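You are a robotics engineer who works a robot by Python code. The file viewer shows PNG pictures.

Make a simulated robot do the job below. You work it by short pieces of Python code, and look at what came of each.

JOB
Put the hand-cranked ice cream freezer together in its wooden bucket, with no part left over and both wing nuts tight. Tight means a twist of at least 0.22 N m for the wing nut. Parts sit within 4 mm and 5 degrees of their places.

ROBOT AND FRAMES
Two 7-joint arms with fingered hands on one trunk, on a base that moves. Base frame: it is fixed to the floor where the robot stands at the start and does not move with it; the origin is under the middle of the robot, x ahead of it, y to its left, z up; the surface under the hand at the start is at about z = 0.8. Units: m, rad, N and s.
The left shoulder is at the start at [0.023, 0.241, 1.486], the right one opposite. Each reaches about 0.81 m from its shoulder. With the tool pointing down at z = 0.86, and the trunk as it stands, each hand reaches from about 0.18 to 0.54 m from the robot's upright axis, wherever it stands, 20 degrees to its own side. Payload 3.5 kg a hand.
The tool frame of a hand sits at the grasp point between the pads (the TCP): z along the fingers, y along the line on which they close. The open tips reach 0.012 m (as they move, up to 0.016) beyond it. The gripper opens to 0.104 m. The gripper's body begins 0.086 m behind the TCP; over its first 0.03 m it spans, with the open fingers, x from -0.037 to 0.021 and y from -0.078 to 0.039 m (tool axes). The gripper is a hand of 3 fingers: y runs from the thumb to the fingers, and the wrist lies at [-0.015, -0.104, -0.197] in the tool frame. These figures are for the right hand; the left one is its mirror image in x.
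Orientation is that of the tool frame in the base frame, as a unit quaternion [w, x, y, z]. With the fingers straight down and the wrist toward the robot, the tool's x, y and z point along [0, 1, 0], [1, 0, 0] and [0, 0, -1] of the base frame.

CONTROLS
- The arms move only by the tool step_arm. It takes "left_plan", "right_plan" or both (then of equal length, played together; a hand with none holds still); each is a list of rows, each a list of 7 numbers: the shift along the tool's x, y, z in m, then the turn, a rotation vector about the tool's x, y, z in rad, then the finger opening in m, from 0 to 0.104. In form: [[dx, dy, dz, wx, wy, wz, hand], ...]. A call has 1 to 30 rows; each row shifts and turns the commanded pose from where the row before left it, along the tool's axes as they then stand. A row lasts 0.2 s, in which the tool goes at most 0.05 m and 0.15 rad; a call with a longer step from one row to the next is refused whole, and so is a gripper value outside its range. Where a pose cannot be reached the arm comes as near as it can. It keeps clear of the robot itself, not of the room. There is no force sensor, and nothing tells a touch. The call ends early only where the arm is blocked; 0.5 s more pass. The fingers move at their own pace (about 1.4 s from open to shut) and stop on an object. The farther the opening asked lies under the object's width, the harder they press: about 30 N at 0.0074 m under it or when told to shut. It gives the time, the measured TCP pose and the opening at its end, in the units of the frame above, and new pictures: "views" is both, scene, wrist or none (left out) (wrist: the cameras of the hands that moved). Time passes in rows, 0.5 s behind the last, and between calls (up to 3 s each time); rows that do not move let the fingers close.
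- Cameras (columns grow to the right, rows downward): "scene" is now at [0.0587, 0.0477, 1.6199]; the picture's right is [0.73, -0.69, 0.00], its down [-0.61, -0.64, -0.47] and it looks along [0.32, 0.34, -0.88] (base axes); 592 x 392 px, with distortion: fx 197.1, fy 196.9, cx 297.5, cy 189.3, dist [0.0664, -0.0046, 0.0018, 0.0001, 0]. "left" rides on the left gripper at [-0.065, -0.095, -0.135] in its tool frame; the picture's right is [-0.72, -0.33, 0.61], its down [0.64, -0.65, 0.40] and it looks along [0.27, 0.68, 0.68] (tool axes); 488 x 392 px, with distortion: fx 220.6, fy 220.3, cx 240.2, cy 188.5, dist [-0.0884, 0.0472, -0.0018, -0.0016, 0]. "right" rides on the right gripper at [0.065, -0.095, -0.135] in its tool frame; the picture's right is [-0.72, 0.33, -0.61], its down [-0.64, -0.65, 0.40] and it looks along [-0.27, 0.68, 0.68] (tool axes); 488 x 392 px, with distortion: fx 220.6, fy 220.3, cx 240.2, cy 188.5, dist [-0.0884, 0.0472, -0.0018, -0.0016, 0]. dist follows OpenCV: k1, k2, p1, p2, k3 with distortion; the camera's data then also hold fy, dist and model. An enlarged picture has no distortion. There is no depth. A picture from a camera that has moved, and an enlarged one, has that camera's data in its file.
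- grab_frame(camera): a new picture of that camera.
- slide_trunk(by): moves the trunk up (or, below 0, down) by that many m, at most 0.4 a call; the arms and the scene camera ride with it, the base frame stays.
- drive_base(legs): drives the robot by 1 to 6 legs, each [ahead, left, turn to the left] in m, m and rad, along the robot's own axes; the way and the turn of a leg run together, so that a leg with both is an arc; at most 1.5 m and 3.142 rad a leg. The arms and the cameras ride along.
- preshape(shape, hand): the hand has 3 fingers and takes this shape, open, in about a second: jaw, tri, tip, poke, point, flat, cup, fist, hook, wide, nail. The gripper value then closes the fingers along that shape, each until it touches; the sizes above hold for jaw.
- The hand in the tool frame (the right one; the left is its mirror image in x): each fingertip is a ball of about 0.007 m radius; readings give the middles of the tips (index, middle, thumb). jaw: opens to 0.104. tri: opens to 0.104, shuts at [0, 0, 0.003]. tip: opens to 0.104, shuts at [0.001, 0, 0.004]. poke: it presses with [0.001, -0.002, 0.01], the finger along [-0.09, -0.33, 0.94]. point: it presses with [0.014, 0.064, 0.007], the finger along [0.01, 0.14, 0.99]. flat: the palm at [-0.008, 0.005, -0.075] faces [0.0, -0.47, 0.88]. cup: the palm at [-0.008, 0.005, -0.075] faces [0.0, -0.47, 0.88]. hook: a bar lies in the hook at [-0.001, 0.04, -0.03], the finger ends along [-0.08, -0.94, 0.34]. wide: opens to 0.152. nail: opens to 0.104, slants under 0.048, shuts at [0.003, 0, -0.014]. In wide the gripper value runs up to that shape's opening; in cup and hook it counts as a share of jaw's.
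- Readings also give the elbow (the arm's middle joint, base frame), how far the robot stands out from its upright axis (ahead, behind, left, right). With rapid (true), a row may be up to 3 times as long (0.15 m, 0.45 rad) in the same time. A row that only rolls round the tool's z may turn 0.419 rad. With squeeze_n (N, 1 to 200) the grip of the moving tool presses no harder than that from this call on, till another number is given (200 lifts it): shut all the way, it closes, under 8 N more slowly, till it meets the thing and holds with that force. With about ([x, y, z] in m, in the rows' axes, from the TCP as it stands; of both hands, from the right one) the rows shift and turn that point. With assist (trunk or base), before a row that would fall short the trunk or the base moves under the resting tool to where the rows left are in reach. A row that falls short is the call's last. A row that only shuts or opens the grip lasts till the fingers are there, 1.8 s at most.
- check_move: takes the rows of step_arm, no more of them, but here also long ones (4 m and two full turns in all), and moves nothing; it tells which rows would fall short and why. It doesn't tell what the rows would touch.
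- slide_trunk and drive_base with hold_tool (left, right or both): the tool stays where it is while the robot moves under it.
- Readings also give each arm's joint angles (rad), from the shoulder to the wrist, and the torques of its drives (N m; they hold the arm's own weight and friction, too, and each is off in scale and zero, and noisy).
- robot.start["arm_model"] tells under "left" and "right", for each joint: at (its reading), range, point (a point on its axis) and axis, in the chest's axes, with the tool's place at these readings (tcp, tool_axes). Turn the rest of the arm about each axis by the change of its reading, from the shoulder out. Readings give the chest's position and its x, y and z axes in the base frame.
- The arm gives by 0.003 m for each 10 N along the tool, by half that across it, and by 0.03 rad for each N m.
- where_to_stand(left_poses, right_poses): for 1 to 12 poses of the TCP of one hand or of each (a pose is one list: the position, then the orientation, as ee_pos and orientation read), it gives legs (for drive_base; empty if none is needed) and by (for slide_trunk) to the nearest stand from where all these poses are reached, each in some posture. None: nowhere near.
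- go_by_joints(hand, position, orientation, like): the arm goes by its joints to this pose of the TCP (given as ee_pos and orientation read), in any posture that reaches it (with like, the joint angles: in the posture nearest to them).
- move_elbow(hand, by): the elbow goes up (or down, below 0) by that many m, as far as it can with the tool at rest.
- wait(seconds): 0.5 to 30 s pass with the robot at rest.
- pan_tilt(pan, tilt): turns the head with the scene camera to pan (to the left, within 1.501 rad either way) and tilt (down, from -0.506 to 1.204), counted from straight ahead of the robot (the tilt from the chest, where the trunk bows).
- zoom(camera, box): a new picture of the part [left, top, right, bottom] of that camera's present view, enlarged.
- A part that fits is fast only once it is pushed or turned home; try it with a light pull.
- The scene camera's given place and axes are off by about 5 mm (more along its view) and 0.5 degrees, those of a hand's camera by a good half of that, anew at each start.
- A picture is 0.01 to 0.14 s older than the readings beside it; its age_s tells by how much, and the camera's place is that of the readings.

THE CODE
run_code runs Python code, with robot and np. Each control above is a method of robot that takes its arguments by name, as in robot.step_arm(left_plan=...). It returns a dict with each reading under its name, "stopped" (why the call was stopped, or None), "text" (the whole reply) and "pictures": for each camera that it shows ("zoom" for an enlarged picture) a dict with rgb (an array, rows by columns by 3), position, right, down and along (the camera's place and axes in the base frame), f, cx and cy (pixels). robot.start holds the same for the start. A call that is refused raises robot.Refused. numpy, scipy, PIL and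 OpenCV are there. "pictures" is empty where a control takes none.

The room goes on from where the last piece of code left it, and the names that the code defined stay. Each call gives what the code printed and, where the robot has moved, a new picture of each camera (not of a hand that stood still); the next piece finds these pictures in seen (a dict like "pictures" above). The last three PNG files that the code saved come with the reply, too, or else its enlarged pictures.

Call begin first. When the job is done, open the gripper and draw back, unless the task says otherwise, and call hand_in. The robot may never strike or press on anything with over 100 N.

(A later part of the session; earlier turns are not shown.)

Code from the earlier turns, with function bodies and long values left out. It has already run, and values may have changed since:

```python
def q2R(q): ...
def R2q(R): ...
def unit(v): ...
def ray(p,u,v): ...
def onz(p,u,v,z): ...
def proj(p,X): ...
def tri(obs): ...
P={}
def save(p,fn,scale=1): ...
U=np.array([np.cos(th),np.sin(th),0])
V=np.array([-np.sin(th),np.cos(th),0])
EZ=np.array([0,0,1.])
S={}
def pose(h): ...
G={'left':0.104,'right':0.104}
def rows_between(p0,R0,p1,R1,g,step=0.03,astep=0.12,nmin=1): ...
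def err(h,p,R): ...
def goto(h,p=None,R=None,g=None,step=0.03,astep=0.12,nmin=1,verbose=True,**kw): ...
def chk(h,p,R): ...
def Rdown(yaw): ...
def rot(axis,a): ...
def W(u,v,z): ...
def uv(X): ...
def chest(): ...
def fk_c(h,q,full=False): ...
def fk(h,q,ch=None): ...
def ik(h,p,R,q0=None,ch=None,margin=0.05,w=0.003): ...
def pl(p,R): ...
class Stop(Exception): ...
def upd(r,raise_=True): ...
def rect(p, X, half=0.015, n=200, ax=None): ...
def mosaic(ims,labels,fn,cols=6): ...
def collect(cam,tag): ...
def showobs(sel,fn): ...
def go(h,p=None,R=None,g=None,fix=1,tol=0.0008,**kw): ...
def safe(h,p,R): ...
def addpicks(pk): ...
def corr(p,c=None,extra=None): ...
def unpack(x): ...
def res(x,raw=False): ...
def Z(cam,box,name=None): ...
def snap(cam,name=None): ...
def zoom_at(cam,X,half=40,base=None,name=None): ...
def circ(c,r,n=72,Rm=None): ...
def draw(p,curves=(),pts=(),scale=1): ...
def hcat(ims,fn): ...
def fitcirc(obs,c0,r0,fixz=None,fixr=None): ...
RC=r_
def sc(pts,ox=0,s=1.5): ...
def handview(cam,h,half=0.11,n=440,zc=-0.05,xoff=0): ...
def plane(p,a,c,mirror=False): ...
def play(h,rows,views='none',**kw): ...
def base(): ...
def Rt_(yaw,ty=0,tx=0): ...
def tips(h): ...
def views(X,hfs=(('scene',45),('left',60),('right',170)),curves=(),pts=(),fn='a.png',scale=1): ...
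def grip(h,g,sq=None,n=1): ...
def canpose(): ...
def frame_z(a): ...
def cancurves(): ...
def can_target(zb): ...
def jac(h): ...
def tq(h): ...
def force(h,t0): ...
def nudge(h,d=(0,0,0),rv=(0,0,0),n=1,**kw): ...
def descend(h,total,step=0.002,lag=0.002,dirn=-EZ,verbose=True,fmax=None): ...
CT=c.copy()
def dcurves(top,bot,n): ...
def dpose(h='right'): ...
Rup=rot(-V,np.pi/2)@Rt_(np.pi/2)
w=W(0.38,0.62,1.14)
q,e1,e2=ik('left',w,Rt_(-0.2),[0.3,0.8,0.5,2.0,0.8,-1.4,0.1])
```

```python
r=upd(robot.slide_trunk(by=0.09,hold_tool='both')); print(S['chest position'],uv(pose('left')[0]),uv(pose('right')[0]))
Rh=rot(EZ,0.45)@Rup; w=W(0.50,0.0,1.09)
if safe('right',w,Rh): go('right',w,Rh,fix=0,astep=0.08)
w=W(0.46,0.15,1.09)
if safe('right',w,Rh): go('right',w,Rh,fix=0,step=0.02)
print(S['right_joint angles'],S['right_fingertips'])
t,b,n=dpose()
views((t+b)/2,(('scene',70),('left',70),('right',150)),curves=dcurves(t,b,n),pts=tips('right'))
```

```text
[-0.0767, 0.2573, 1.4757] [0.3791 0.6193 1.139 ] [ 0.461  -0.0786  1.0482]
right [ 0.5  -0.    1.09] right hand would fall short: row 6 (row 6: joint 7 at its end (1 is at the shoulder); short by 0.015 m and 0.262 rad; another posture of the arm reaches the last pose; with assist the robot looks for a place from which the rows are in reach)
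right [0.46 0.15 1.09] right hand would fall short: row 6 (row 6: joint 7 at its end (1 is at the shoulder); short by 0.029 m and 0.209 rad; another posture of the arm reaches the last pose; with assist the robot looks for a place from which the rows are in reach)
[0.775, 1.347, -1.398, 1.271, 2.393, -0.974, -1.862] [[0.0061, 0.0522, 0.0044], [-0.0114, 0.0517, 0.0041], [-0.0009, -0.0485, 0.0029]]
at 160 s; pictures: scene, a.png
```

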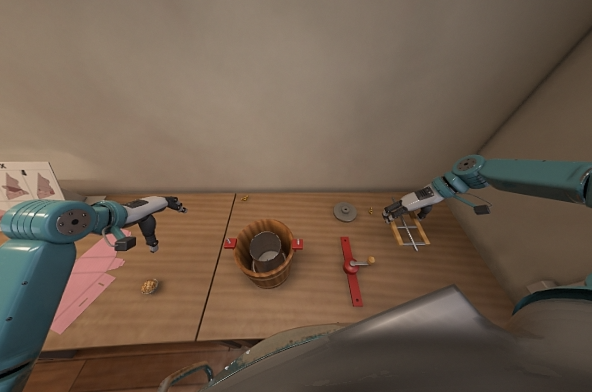

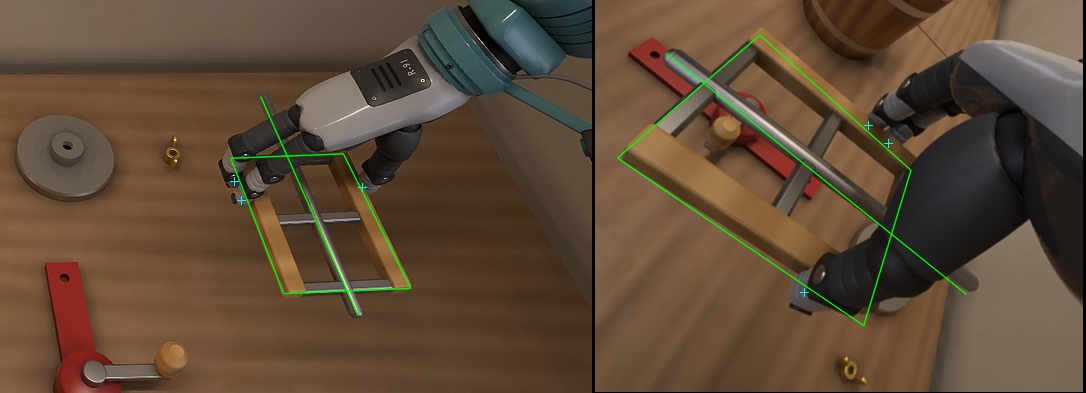

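```python
def chkpath(h,wps,step=0.06,astep=0.2):
    p0,R0=pose(h); rows=[]
    for p,R in wps:
        rows+=rows_between(p0,R0,np.array(p,float),R,G[h],step,astep); p0,R0=np.array(p,float),R
    t=robot.check_move(**{h+'_plan':rows[:30]})['text'].split('\n')[0]
    return t.replace(' (1 is at the shoulder)','').replace('; with assist the robot looks for a place from which the rows are in reach','')+' n=%d'%len(rows)
for pos in (W(0.46,0.15,1.09),W(0.46,0.15,1.16),W(0.52,0.25,1.14)):
    for yw in (-0.4,0,0.3,0.8):
        print(uv(pos),yw,chkpath('right',[(pos,rot(EZ,yw)@Rup)]))
```

```text
[0.46 0.15 1.09] -0.4 every row is in reach n=9
[0.46 0.15 1.09] 0 every row is in reach n=8
[0.46 0.15 1.09] 0.3 right hand would fall short: row 8 (row 8: joint 7 at its end; short by 0.028 m and 0.192 rad; another posture of the arm reaches the last pose) n=8
[0.46 0.15 1.09] 0.8 right hand would fall short: row 8, 9 (row 8: joint 7 at its end; short by 0.008 m and 0.052 rad; another posture of the arm reaches the last pose) n=9
[0.46 0.15 1.16] -0.4 every row is in reach n=9
[0.46 0.15 1.16] 0 every row is in reach n=8
[0.46 0.15 1.16] 0.3 right hand would fall short: row 8 (row 8: joint 7 at its end; short by 0.004 m and 0.017 rad; another posture of the arm reaches the last pose) n=8
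[0.46 0.15 1.16] 0.8 every row is in reach n=9
[0.52 0.25 1.14] -0.4 every row is in reach n=9
[0.52 0.25 1.14] 0 every row is in reach n=8
[0.52 0.25 1.14] 0.3 every row is in reach n=8
[0.52 0.25 1.14] 0.8 right hand would fall short: row 9 (row 9: joint 7 at its end; short by 0.018 m and 0.105 rad; another posture of the arm reaches the last pose) n=9
at 160 s; pictures: scene
```

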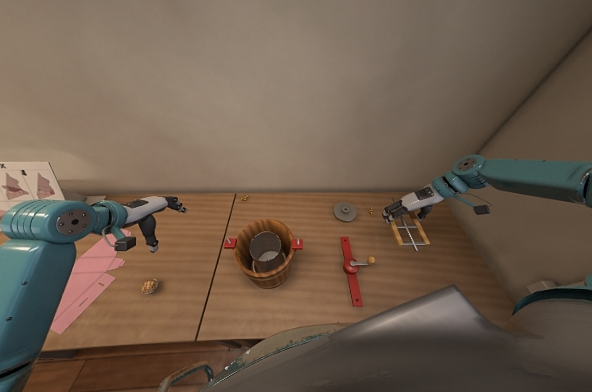

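```python
w=W(0.47,0.16,1.11); Rh=Rup
t=chkpath('right',[(w,Rh)]); print(t)
if t.startswith('every'): go('right',w,Rh,fix=0,astep=0.08,step=0.02)
print(S['right_joint angles'],S['right_fingertips'])
t,b,n=dpose()
views((t+b)/2,(('scene',70),('left',70),('right',150)),curves=dcurves(t,b,n),pts=tips('right'))
```

```text
every row is in reach n=8
right uvz [0.4681 0.1606 1.1107] err mm [-1.9  0.6  0.7] rot [ 0.001 -0.004  0.002] gap 0.0868 elbow [ 0.11 -0.14  1.24]
[-0.298, 0.703, -0.508, 1.871, 1.169, 0.438, -2.269] [[0.0061, 0.0522, 0.0044], [-0.0114, 0.0517, 0.0041], [-0.0005, -0.0494, 0.003]]
at 165 s; pictures: scene, right, a.png
```

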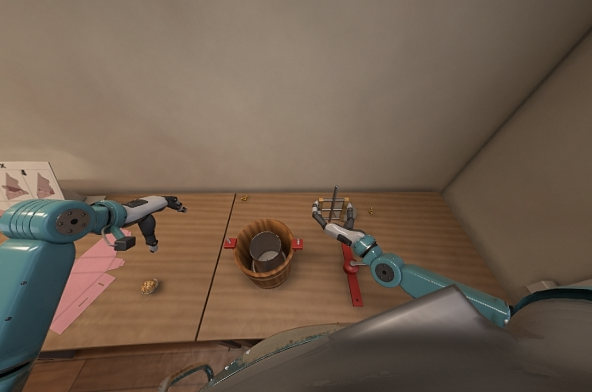

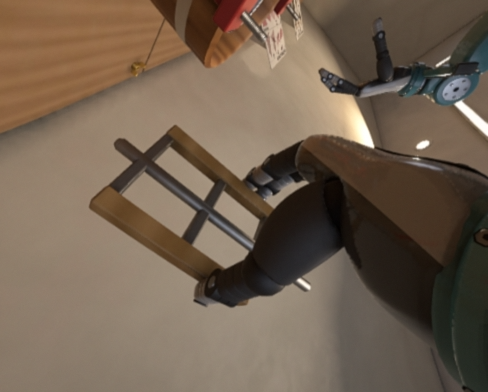

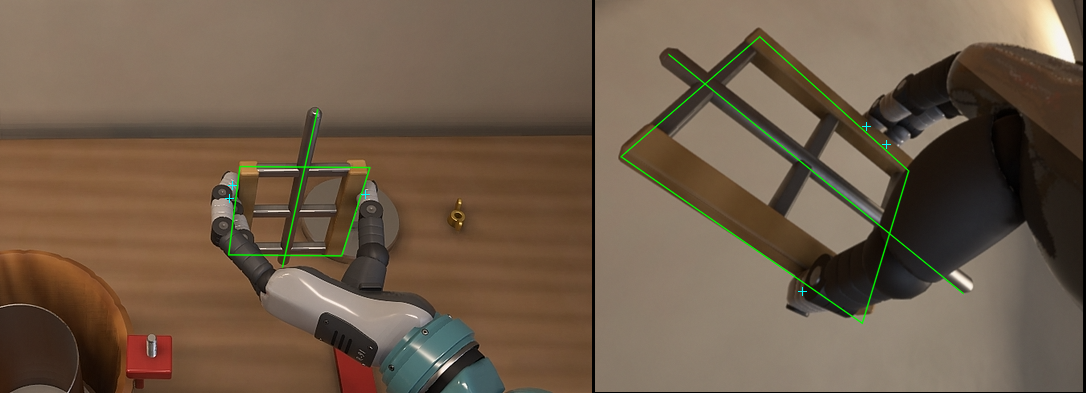

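```python
upd(robot.preshape(shape='tri',hand='left')); G['left']=0.104
grip('left',0.010); grip('left',0.04)
t,b,n=dpose(); print(uv(t),uv(b))
Rl=Rt_(-0.6); w1=W(0.42,0.45,1.25); w2=t+[0,0,0.045]
c=chkpath('left',[(w1,Rl),(w2,Rl),(t-[0,0,0.02],Rl)]); print(c)
if c.startswith('every'):
    go('left',w1,Rl,fix=0); go('left',w2,Rl,fix=0,step=0.02); upd(robot.wait(seconds=0.5))
t,b,n=dpose()
views(t,(('scene',49),('left',40),('right',40)),pts=[t])
```

```text
left gap 0.011 [[-0.0078, 0.0114, 0.0041], [0.0089, 0.0121, 0.004], [0.0002, -0.0125, 0.003]] [0.3794 0.6188 1.1401]
left gap 0.0405 [[-0.0083, 0.0266, 0.0041], [0.0091, 0.0269, 0.004], [0.0002, -0.0277, 0.0033]] [0.3794 0.6188 1.1401]
[0.4712 0.1613 1.2074] [0.4721 0.1611 1.0054]
every row is in reach n=11
left uvz [0.4186 0.45   1.2497] err mm [-1.4 -0.  -0.3] rot [-0.004  0.005 -0.002] gap 0.0402 elbow [0.14 0.62 1.28]
left uvz [0.4719 0.1634 1.2511] err mm [ 0.6  2.2 -1.3] rot [ 0.003 -0.    -0.   ] gap 0.0402 elbow [0.24 0.47 1.42]
at 175 s; pictures: scene, left, a.png
```

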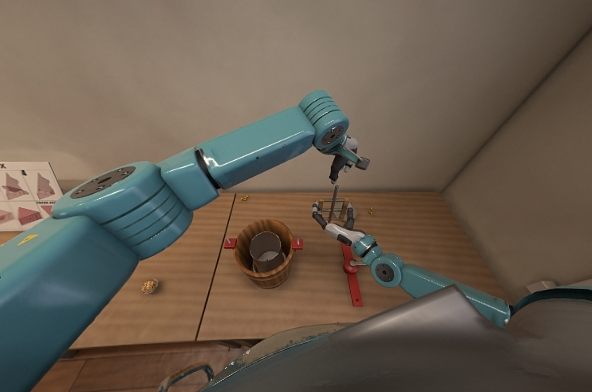

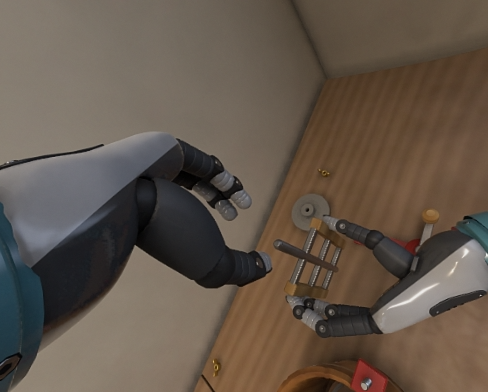

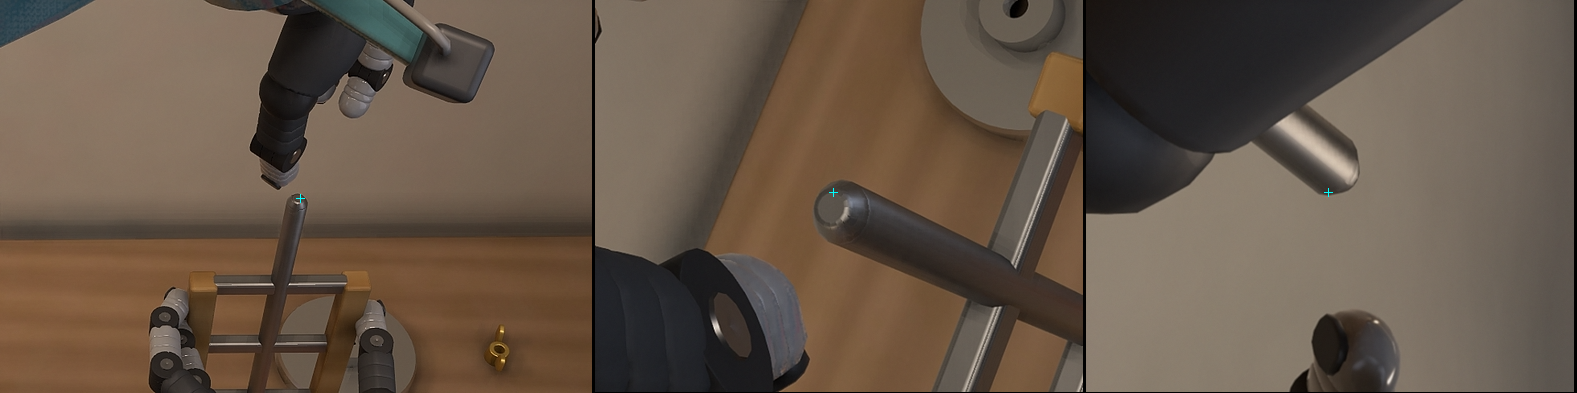

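```python
X,e=tri([(P['v_scene'],297,200),(P['v_left'],237,209),(P['v_right'],265,183)]); print(uv(X),e)
tp,tR=pose('right'); d_top=tR.T@(X-tp)
t,b,n=dpose(); print(uv(t),uv(b),uv(unit(t-b)))
gp=t+unit(b-t)*0.022
go('left',gp+[0,0,0.03],Rl,fix=2,step=0.01)
go('left',gp,Rl,fix=1,step=0.008)
views(t-[0,0,0.015],(('scene',49),('left',60),('right',60)),pts=[t]+tips('left'))
```

```text
[0.4685 0.1635 1.2094] [0.0004, 0.0004, 0.0001]
[0.4685 0.1635 1.2094] [0.4721 0.1611 1.0054] [-0.0173  0.0121  0.9998]
left uvz [0.4697 0.1625 1.2149] err mm [ 0.7 -0.8 -2.5] rot [-0.009 -0.004  0.001] gap 0.0402 elbow [0.24 0.47 1.42]
left uvz [0.4683 0.1635 1.1877] err mm [-0.6  0.2  0.3] rot [0.002 0.001 0.001] gap 0.0402 elbow [0.23 0.47 1.41]
at 179 s; pictures: scene, left, a.png
```

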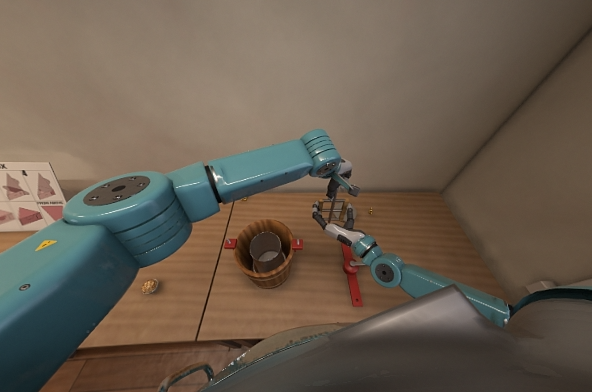

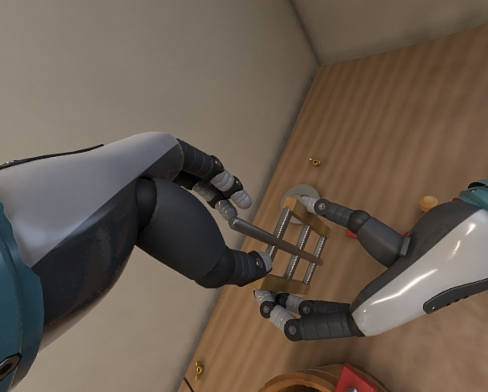

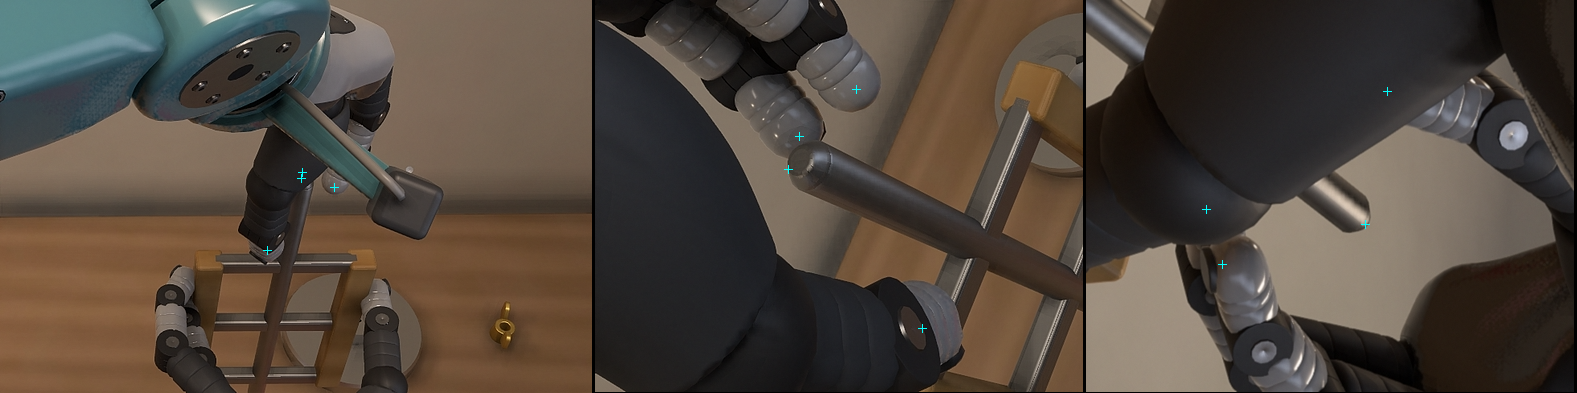

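```python
grip('left',0.018)
grip('left',0.0,sq=15)
t,b,n=dpose()
views(t-[0,0,0.02],(('scene',49),('left',60),('right',80)),pts=[t]+tips('left'))
print(S['right_fingertips'])
```

```text
left gap 0.0177 [[-0.009, 0.0158, 0.0038], [0.0091, 0.0168, 0.0035], [0.0003, -0.0175, 0.0021]] [0.4683 0.1636 1.1877]
left gap 0.0 [[-0.0091, 0.0101, 0.0038], [0.0099, 0.0038, 0.0024], [-0.0007, -0.0043, 0.0014]] [0.4681 0.1639 1.1874]
[[0.0056, 0.0513, 0.0048], [-0.0114, 0.0517, 0.0041], [0.0008, -0.0484, 0.0025]]
at 183 s; pictures: scene, left, a.png
```

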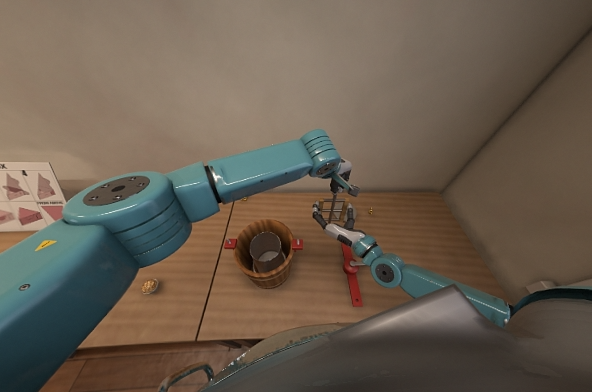

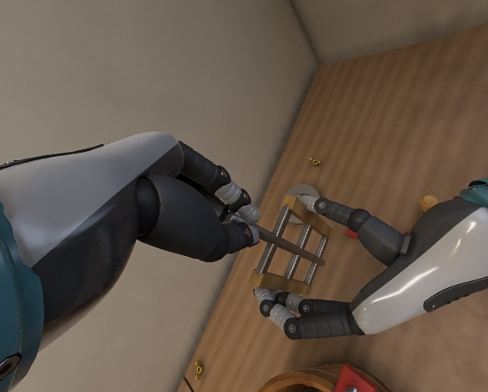

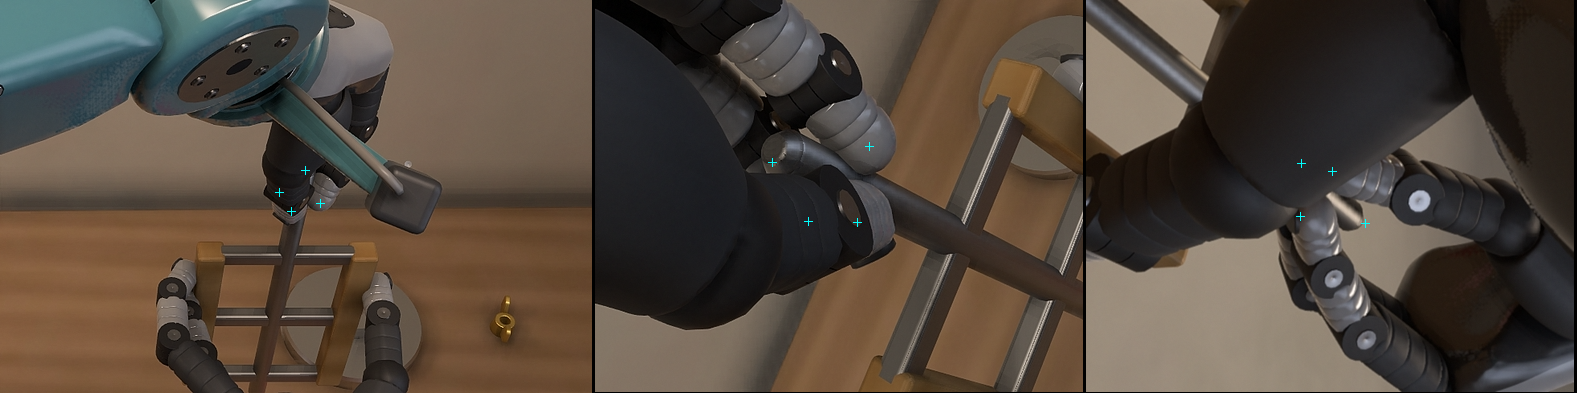

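```python
def avg_tq(n=3):
    L=[];Rr=[]
    for i in range(n):
        upd(robot.wait(seconds=0.5)); L.append(tq('left')); Rr.append(tq('right'))
    return np.mean(L,0),np.mean(Rr,0)
l0,r0=avg_tq(2)
for k in range(2):
    nudge('left',EZ*0.0015); print(uv(pose('left')[0]),uv(pose('right')[0]),'FL',uv(force('left',l0)).round(1),'FR',uv(force('right',r0)).round(1),S['left_fingertips'])
nudge('left',-EZ*0.003); print(uv(pose('left')[0]),uv(pose('right')[0]),'FL',uv(force('left',l0)).round(1),'FR',uv(force('right',r0)).round(1),S['left_fingertips'])
views(t-[0,0,0.02],(('scene',49),('left',60),('right',80)),pts=[t]+tips('left'))
```

```text
[0.469  0.1641 1.1888] [0.4689 0.1585 1.1127] FL [ 0.7 -0.3 -2.8] FR [ 0.2 -1.1  1.3] [[-0.0091, 0.0101, 0.0038], [0.0107, 0.003, 0.0031], [0.0, -0.0032, 0.0016]]
[0.4683 0.166  1.1901] [0.4689 0.1585 1.1131] FL [ 0.6 -0.5 -4.8] FR [ 0.6 -1.1  2.7] [[-0.0091, 0.0101, 0.0038], [0.0107, 0.003, 0.0031], [0.0, -0.0032, 0.0016]]
[0.4688 0.1649 1.189 ] [0.4686 0.1584 1.1122] FL [-0.3  0.6 -1. ] FR [-0.8 -1.3  1.2] [[-0.0091, 0.0101, 0.0038], [0.0107, 0.003, 0.0031], [0.0, -0.0032, 0.0016]]
at 185 s; pictures: scene, a.png
```

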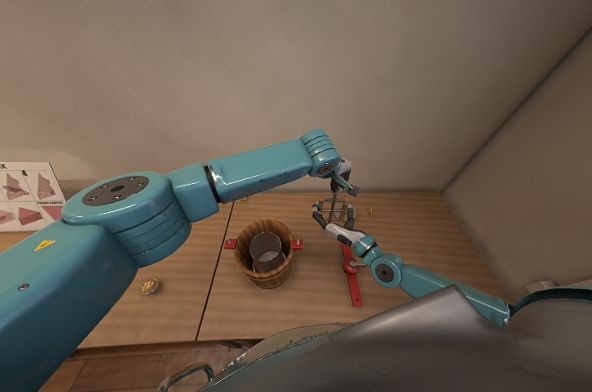

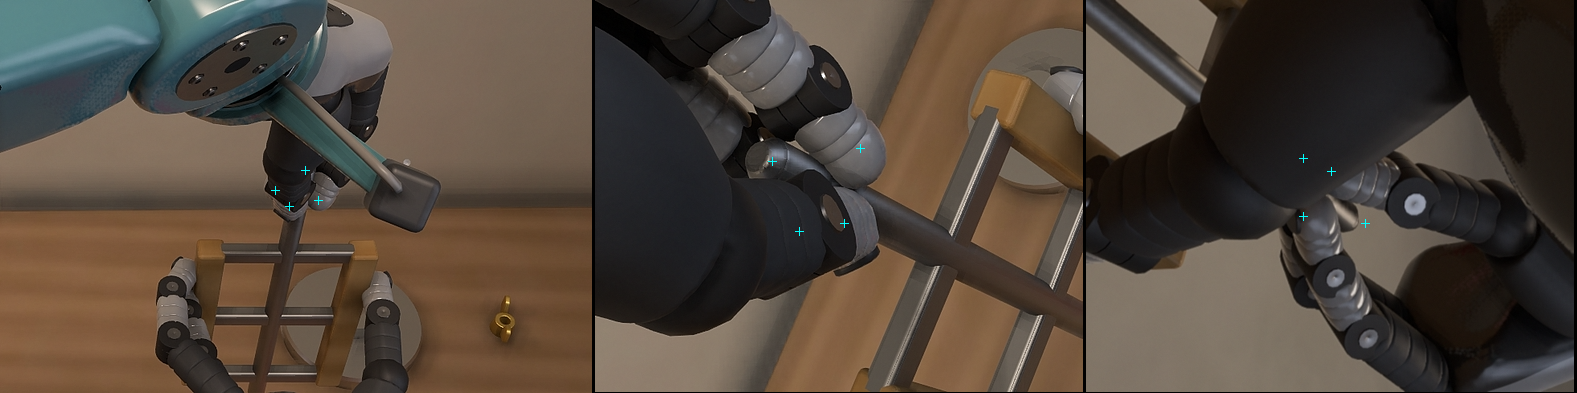

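```python
grip('left',0.022)
nudge('left',-EZ*0.004)
grip('left',0.004,sq=10); upd(robot.wait(seconds=1)); print(S['left_finger_gap'],S['left_fingertips'])
l0,r0=avg_tq(2)
for k in range(2):
    nudge('left',EZ*0.0015); print(uv(pose('left')[0]),uv(pose('right')[0]),'FL',uv(force('left',l0)).round(1),'FR',uv(force('right',r0)).round(1),S['left_fingertips'])
nudge('left',-EZ*0.003); print(uv(pose('left')[0]),uv(pose('right')[0]),'FL',uv(force('left',l0)).round(1),'FR',uv(force('right',r0)).round(1),S['left_fingertips'])
views(t-[0,0,0.02],(('scene',49),('left',60),('right',80)),pts=[t]+tips('left'))
```

```text
left gap 0.0225 [[-0.0077, 0.0196, 0.0044], [0.0086, 0.0188, 0.004], [-0.0006, -0.0197, 0.002]] [0.4693 0.1647 1.1889]
left gap 0.0061 [[-0.0087, 0.0082, 0.0043], [0.0093, 0.0074, 0.0026], [0.0002, -0.0085, 0.0017]] [0.4682 0.1627 1.1846]
0.0048 [[-0.0091, 0.0087, 0.0047], [0.0093, 0.0074, 0.0026], [-0.0002, -0.0091, 0.0023]]
[0.4693 0.1641 1.1842] [0.4678 0.159  1.1124] FL [ 0.1  0.2 -0.9] FR [-0.1 -0.7  0. ] [[-0.009, 0.0084, 0.0044], [0.0083, 0.0085, 0.0031], [0.0002, -0.0099, 0.0036]]
[0.4689 0.1643 1.1873] [0.4688 0.1594 1.1115] FL [-0.2  0.7 -1.1] FR [ 1.  -0.7  0.7] [[-0.0092, 0.0094, 0.004], [0.0081, 0.0082, 0.0043], [-0.0002, -0.0098, 0.0015]]
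[0.4701 0.1632 1.1843] [0.469  0.1583 1.1089] FL [-0.3  0.9  2.4] FR [ 0.  -0.7 -1.6] [[-0.0092, 0.0094, 0.004], [0.0083, 0.0066, 0.0043], [-0.0006, -0.0101, 0.0024]]
at 192 s; pictures: scene, left, a.png
```

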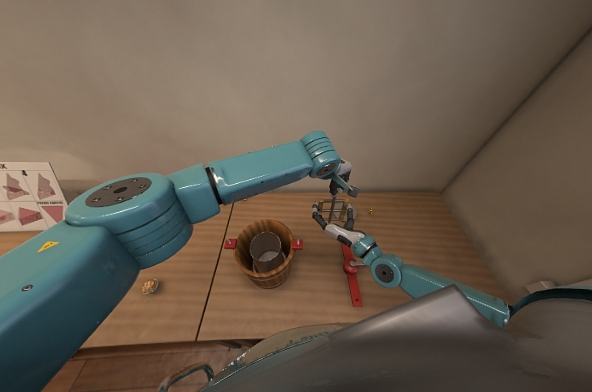

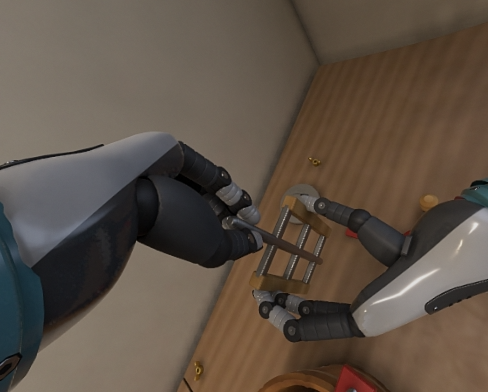

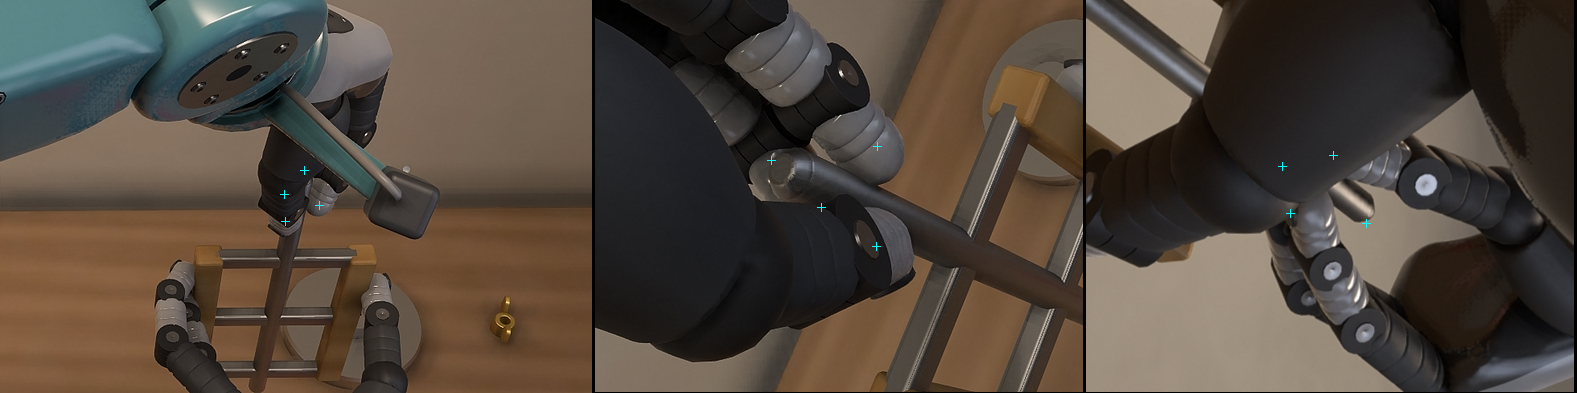

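```python
grip('left',0.0008,sq=14); upd(robot.wait(seconds=1)); print(S['left_finger_gap'],S['left_fingertips'])
l0,r0=avg_tq(2)
for k in range(3):
    nudge('left',EZ*0.0015); print(uv(pose('left')[0]),uv(pose('right')[0]),'FL',uv(force('left',l0)).round(1),'FR',uv(force('right',r0)).round(1),S['left_fingertips'])
nudge('left',-EZ*0.0035); print(uv(pose('left')[0]),uv(pose('right')[0]),'FL',uv(force('left',l0)).round(1),'FR',uv(force('right',r0)).round(1),S['left_fingertips'])
upd(robot.wait(seconds=3)); print(S['left_finger_gap'],S['left_fingertips'])
views(t-[0,0,0.02],(('scene',49),('left',60),('right',80)),pts=[t]+tips('left'))
```

```text
left gap 0.0021 [[-0.0092, 0.0094, 0.004], [0.0094, 0.0032, 0.0027], [-0.0014, -0.0061, 0.0017]] [0.47   0.1636 1.1838]
0.0026 [[-0.0099, 0.0084, 0.0038], [0.0094, 0.0032, 0.0027], [-0.0014, -0.0061, 0.0017]]
[0.4691 0.1641 1.186 ] [0.4702 0.1591 1.1117] FL [ 0.7 -0.6 -1.9] FR [-0.1 -0.9  1. ] [[-0.0099, 0.0084, 0.0038], [0.0094, 0.0032, 0.0027], [-0.0014, -0.0061, 0.0017]]
[0.47   0.1641 1.1874] [0.4691 0.1596 1.1126] FL [ 0.4  0.3 -3.1] FR [ 0.9 -0.7  2.1] [[-0.0099, 0.0084, 0.0038], [0.0094, 0.0032, 0.0027], [-0.0014, -0.0061, 0.0017]]
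[0.4689 0.165  1.1879] [0.4691 0.1596 1.1129] FL [ 0.1  0.1 -4. ] FR [-0.1 -1.   4.2] [[-0.0099, 0.0084, 0.0038], [0.0094, 0.0032, 0.0027], [-0.0014, -0.0061, 0.0017]]
[0.4684 0.1634 1.1852] [0.4674 0.1582 1.1101] FL [ 0.1  0.9 -1.3] FR [ 0.4 -0.4  1.2] [[-0.0099, 0.0084, 0.0038], [0.0094, 0.0032, 0.0027], [0.0001, -0.006, 0.0021]]
0.0026 [[-0.0099, 0.0084, 0.0038], [0.0094, 0.0032, 0.0027], [0.0001, -0.006, 0.0021]]
at 200 s; pictures: scene, a.png
```

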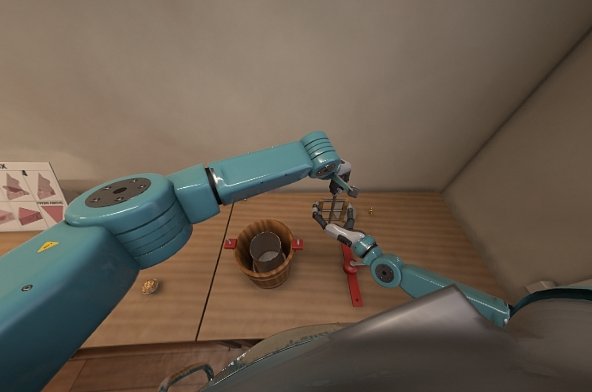

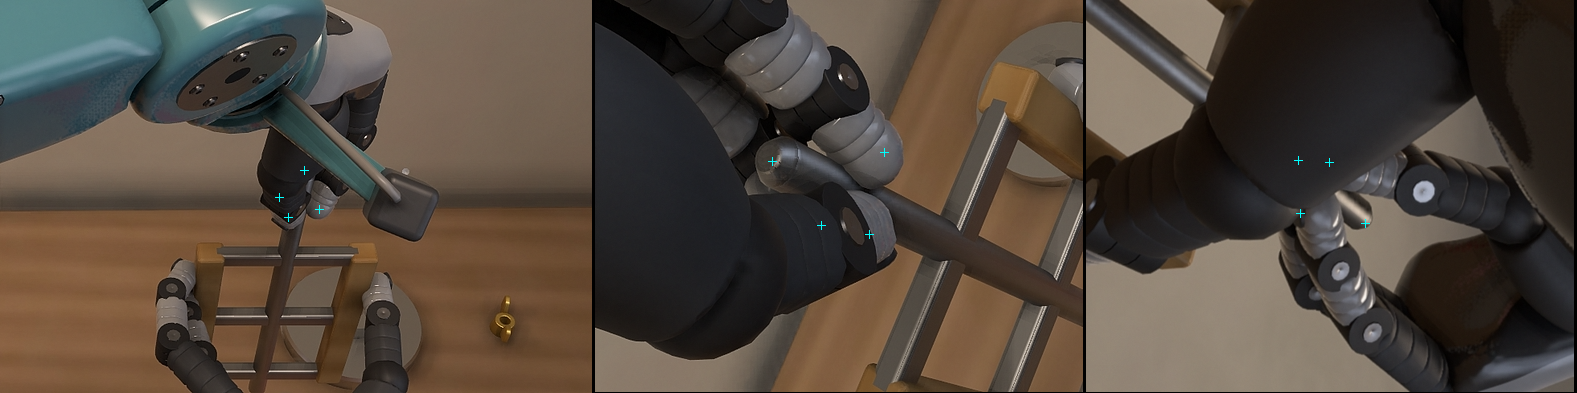

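```python
for k in range(3):
    nudge('left',EZ*0.0025); print(uv(pose('left')[0]),uv(pose('right')[0]),'FL',uv(force('left',l0)).round(1),'FR',uv(force('right',r0)).round(1),S['left_fingertips'])
l1,r1=avg_tq(3); print('FL',uv(force('left',l0)).round(1),'FR',uv(force('right',r0)).round(1))
nudge('left',-EZ*0.006); print(uv(pose('left')[0]),uv(pose('right')[0]),'FL',uv(force('left',l0)).round(1),'FR',uv(force('right',r0)).round(1),S['left_fingertips'])
views(t-[0,0,0.02],(('scene',49),('left',60),('right',80)),pts=[t]+tips('left'))
```

```text
[0.4694 0.1653 1.1863] [0.4697 0.1596 1.1123] FL [ 0.5 -0.3 -4.8] FR [ 0.4 -0.4  4.3] [[-0.0099, 0.0084, 0.0038], [0.0094, 0.0032, 0.0027], [0.0001, -0.006, 0.0021]]
[0.4677 0.1639 1.1887] [0.4694 0.1596 1.1125] FL [ 0.1  0.4 -6.6] FR [-0.6 -0.9  6.4] [[-0.0099, 0.0084, 0.0038], [0.0094, 0.0032, 0.0027], [0.0001, -0.006, 0.0021]]
[0.4683 0.1636 1.1899] [0.4698 0.1594 1.1136] FL [ 1.1 -0.8 -9.9] FR [-0.5 -1.2  8. ] [[-0.0099, 0.0084, 0.0038], [0.0094, 0.0032, 0.0027], [0.0001, -0.006, 0.0021]]
FL [ 0.   0.  -8.6] FR [0.2 0.  9. ]
[0.4693 0.1628 1.187 ] [0.4688 0.1601 1.1132] FL [-1.   0.4 -2. ] FR [0.3 0.6 3.9] [[-0.0099, 0.0084, 0.0038], [0.0094, 0.0032, 0.0027], [-0.001, -0.0059, 0.0018]]
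at 204 s; pictures: scene, a.png
```

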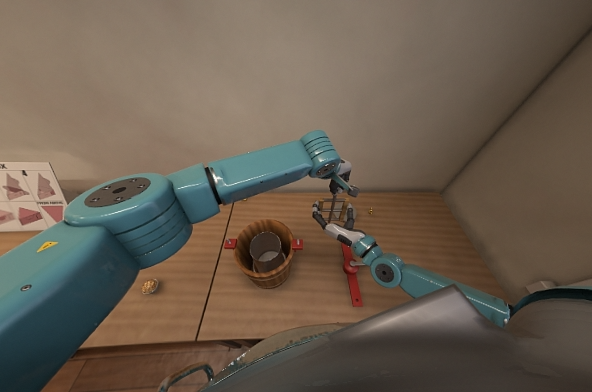

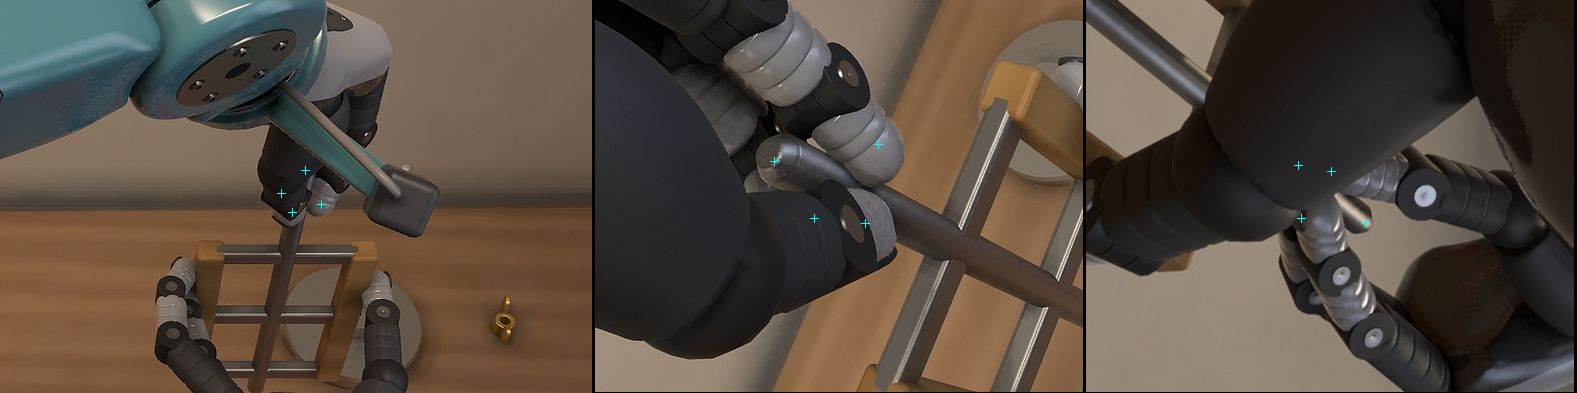

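```python
grip('right',0.104)
print(S['left_fingertips'])
nudge('right',-U*0.05,n=5)
upd(robot.wait(seconds=1.0)); print(S['left_fingertips'],S['left_finger_gap'])
views(pose('left')[0]-[0,0,0.09],(('scene',60),('left',90),('right',150)),pts=tips('left'))
```

```text
right gap 0.104 [[0.0064, 0.0586, 0.0031], [-0.0116, 0.0591, 0.0043], [-0.0006, -0.0593, 0.0023]] [0.4691 0.16   1.1105]
[[-0.0099, 0.0084, 0.0038], [0.0094, 0.0032, 0.0027], [-0.0002, -0.005, 0.001]]
[[-0.0099, 0.0084, 0.0038], [0.0094, 0.0032, 0.0027], [-0.0001, -0.0038, 0.0011]] 0.0023
at 208 s; pictures: scene, right, a.png
```

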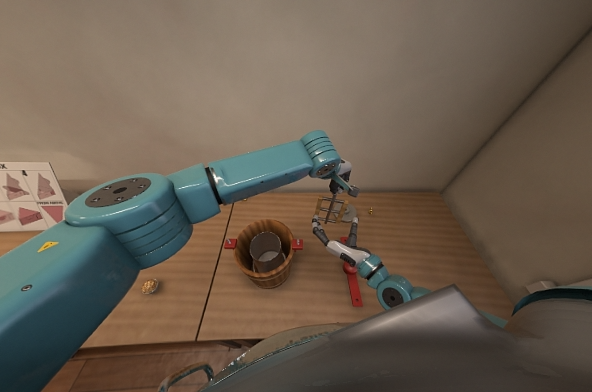

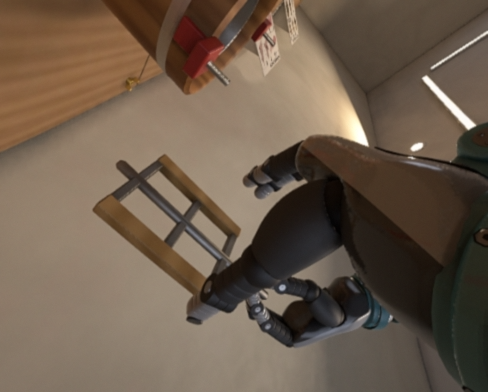

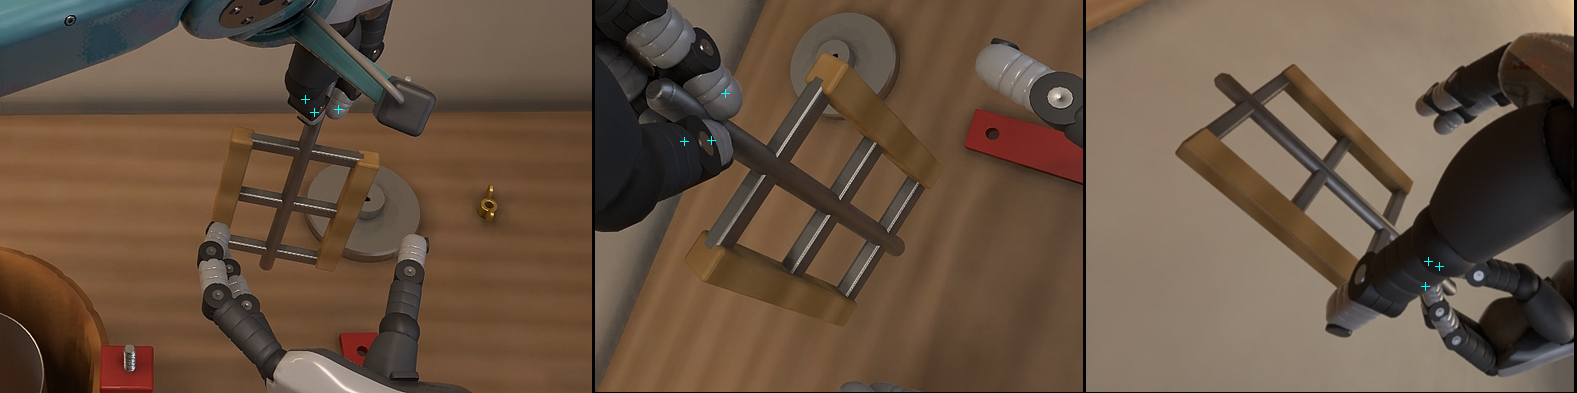

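```python
b,e=tri([(P['v_scene'],266,266),(P['v_left'],304,248),(P['v_right'],133,78)]); print(uv(b),e)
t,e=tri([(P['v_left'],62,91),(P['v_right'],364,290)]); print(uv(t),e)
m,e=tri([(P['v_scene'],304,149),(P['v_left'],180,167)]); print(uv(m),e)
s1,e=tri([(P['v_scene'],241,132),(P['v_left'],104,252)]);s2,e2=tri([(P['v_scene'],370,157),(P['v_left'],227,65)]); print(uv(s1),uv(s2),e,e2)
ax=unit(t-b); print(uv(ax),np.linalg.norm(t-b))
tp,tR=pose('left'); d_top=tR.T@(t-tp); d_bot=tR.T@(b-tp); d_n=tR.T@unit(np.cross(ax,s1-s2)); print(d_top,d_bot)
def align(a,b_):
    c=np.cross(a,b_); s=np.linalg.norm(c); return np.eye(3) if s<1e-9 else rot(c,np.arctan2(s,a@b_))
Rl2=align(ax,EZ)@tR
def dtarget(zb,R): return np.array([CT[0],CT[1],zb])-R@d_bot
up=tp+[0,0,0.055]
print(chkpath('left',[(up,Rl2),(dtarget(1.055,Rl2),Rl2),(dtarget(0.82,Rl2),Rl2)]))
```

```text
[0.4691 0.1748 1.008 ] [0.0015, 0.0004, 0.0012]
[0.4741 0.1589 1.2069] [0.0006, 0.0006]
[0.4678 0.1645 1.147 ] [0.0012, 0.0012]
[0.4824 0.2025 1.147 ] [0.4741 0.1208 1.1322] [0.0002, 0.0002] [0.0, 0.0]
[ 0.0252 -0.0798  0.9965] 0.19952943408859905
[-0.0002  0.006  -0.0198] [ 0.0099 -0.0068  0.1791]
every row is in reach n=9
at 208 s; pictures: scene
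```

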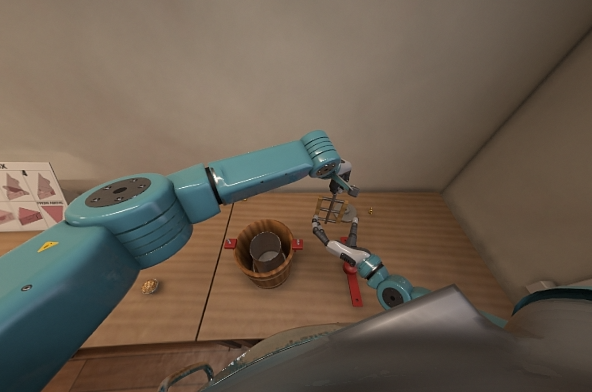

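```python
nudge('right',-U*0.02-V*0.06,n=3)
go('left',up,Rl2,fix=0,step=0.02)
go('left',dtarget(1.055,Rl2),Rl2,fix=0,step=0.02)
go('left',dtarget(0.985,Rl2),Rl2,fix=1,step=0.015)
print(S['left_fingertips'])
t,b,n=dpose('left')
views((t+b)/2,(('scene',70),('left',110),('right',120)),curves=dcurves(t,b,n)+[circ(CT,RC)],pts=tips('left'))
```

```text
left uvz [0.4684 0.1653 1.2412] err mm [-0.8  2.8 -0.9] rot [ 0.002  0.003 -0.002] gap 0.0023 elbow [0.24 0.49 1.43]
left uvz [0.393  0.3847 1.2347] err mm [ 0.  -2.7  0.3] rot [ 0.002  0.001 -0.002] gap 0.0023 elbow [0.16 0.71 1.42]
left uvz [0.3918 0.3873 1.1652] err mm [-1.1 -0.1  0.8] rot [-0.006  0.001  0.007] gap 0.0023 elbow [0.15 0.7  1.38]
[[-0.0099, 0.0084, 0.0038], [0.0094, 0.0032, 0.0027], [-0.0001, -0.0038, 0.0011]]
at 215 s; pictures: scene, right, left, a.png
```

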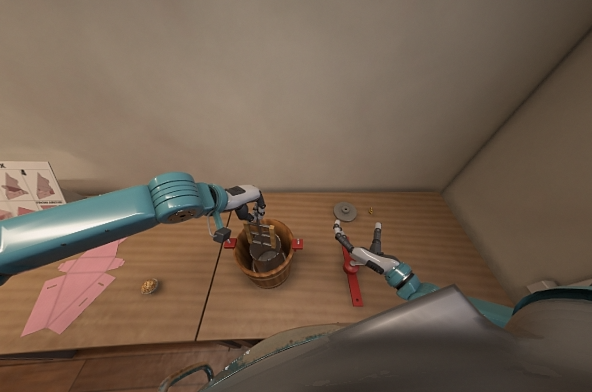

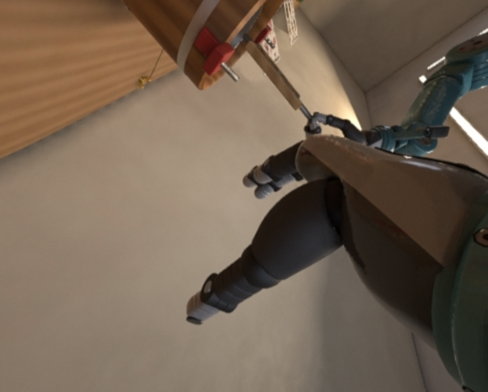

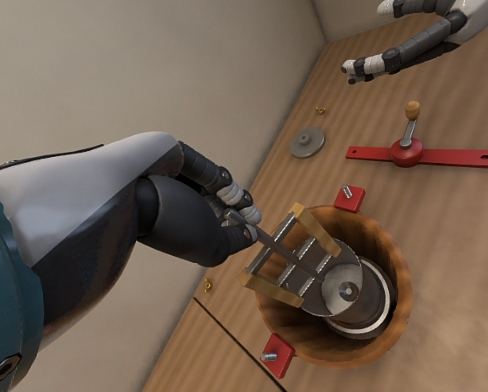

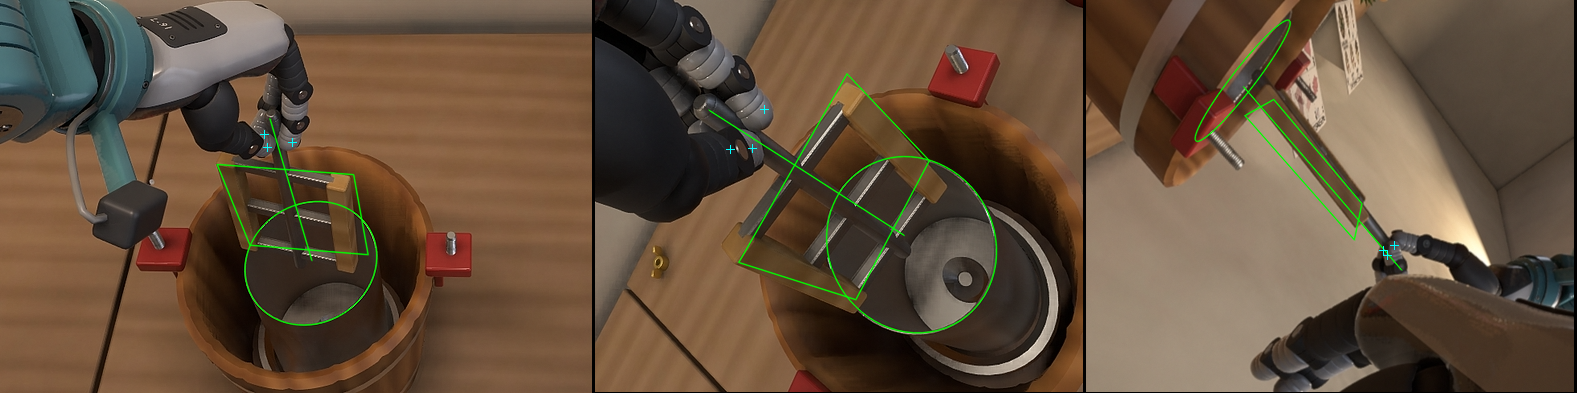

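```python
b,e=tri([(P['v_scene'],298,266),(P['v_left'],310,253)]); print(uv(b),e)
t,e=tri([(P['v_scene'],269,112),(P['v_left'],108,104)]); print(uv(t),e)
s1,e=tri([(P['v_scene'],228,161),(P['v_left'],137,240)]);s2,e2=tri([(P['v_scene'],341,181),(P['v_left'],251,93)]); print(uv(s1),uv(s2),e,e2)
ax=unit(t-b); print(uv(ax),np.linalg.norm(t-b))
tp,tR=pose('left'); d_top=tR.T@(t-tp); d_bot=tR.T@(b-tp); d_n=tR.T@unit(np.cross(ax,s1-s2)); print(d_top,d_bot)
Rl2=align(ax,EZ)@tR
go('left',dtarget(0.985,Rl2),Rl2,fix=1,step=0.005,astep=0.03)
print(S['left_fingertips'])
t,b,n=dpose('left')
views((t+b)/2,(('scene',55),('left',100),('right',70)),curves=dcurves(t,b,n)+[circ(CT,RC)],pts=tips('left'))
```

```text
[0.3898 0.394  0.9883] [0.0002, 0.0002]
[0.3981 0.3851 1.1879] [0.0008, 0.0008]
[0.3984 0.4232 1.1345] [0.3886 0.3466 1.1226] [0.0022, 0.0022] [0.0006, 0.0006]
[ 0.0413 -0.0446  0.9982] 0.2000253190770139
[ 0.0004  0.0079 -0.0223] [ 0.0144 -0.0169  0.1757]
left uvz [0.3934 0.3877 1.1623] err mm [1.5 1.1 0.3] rot [ 0.005 -0.004  0.001] gap 0.0023 elbow [0.14 0.71 1.37]
[[-0.0099, 0.0084, 0.0038], [0.0094, 0.0032, 0.0027], [-0.0001, -0.0038, 0.0011]]
at 216 s; pictures: scene, left, a.png
```

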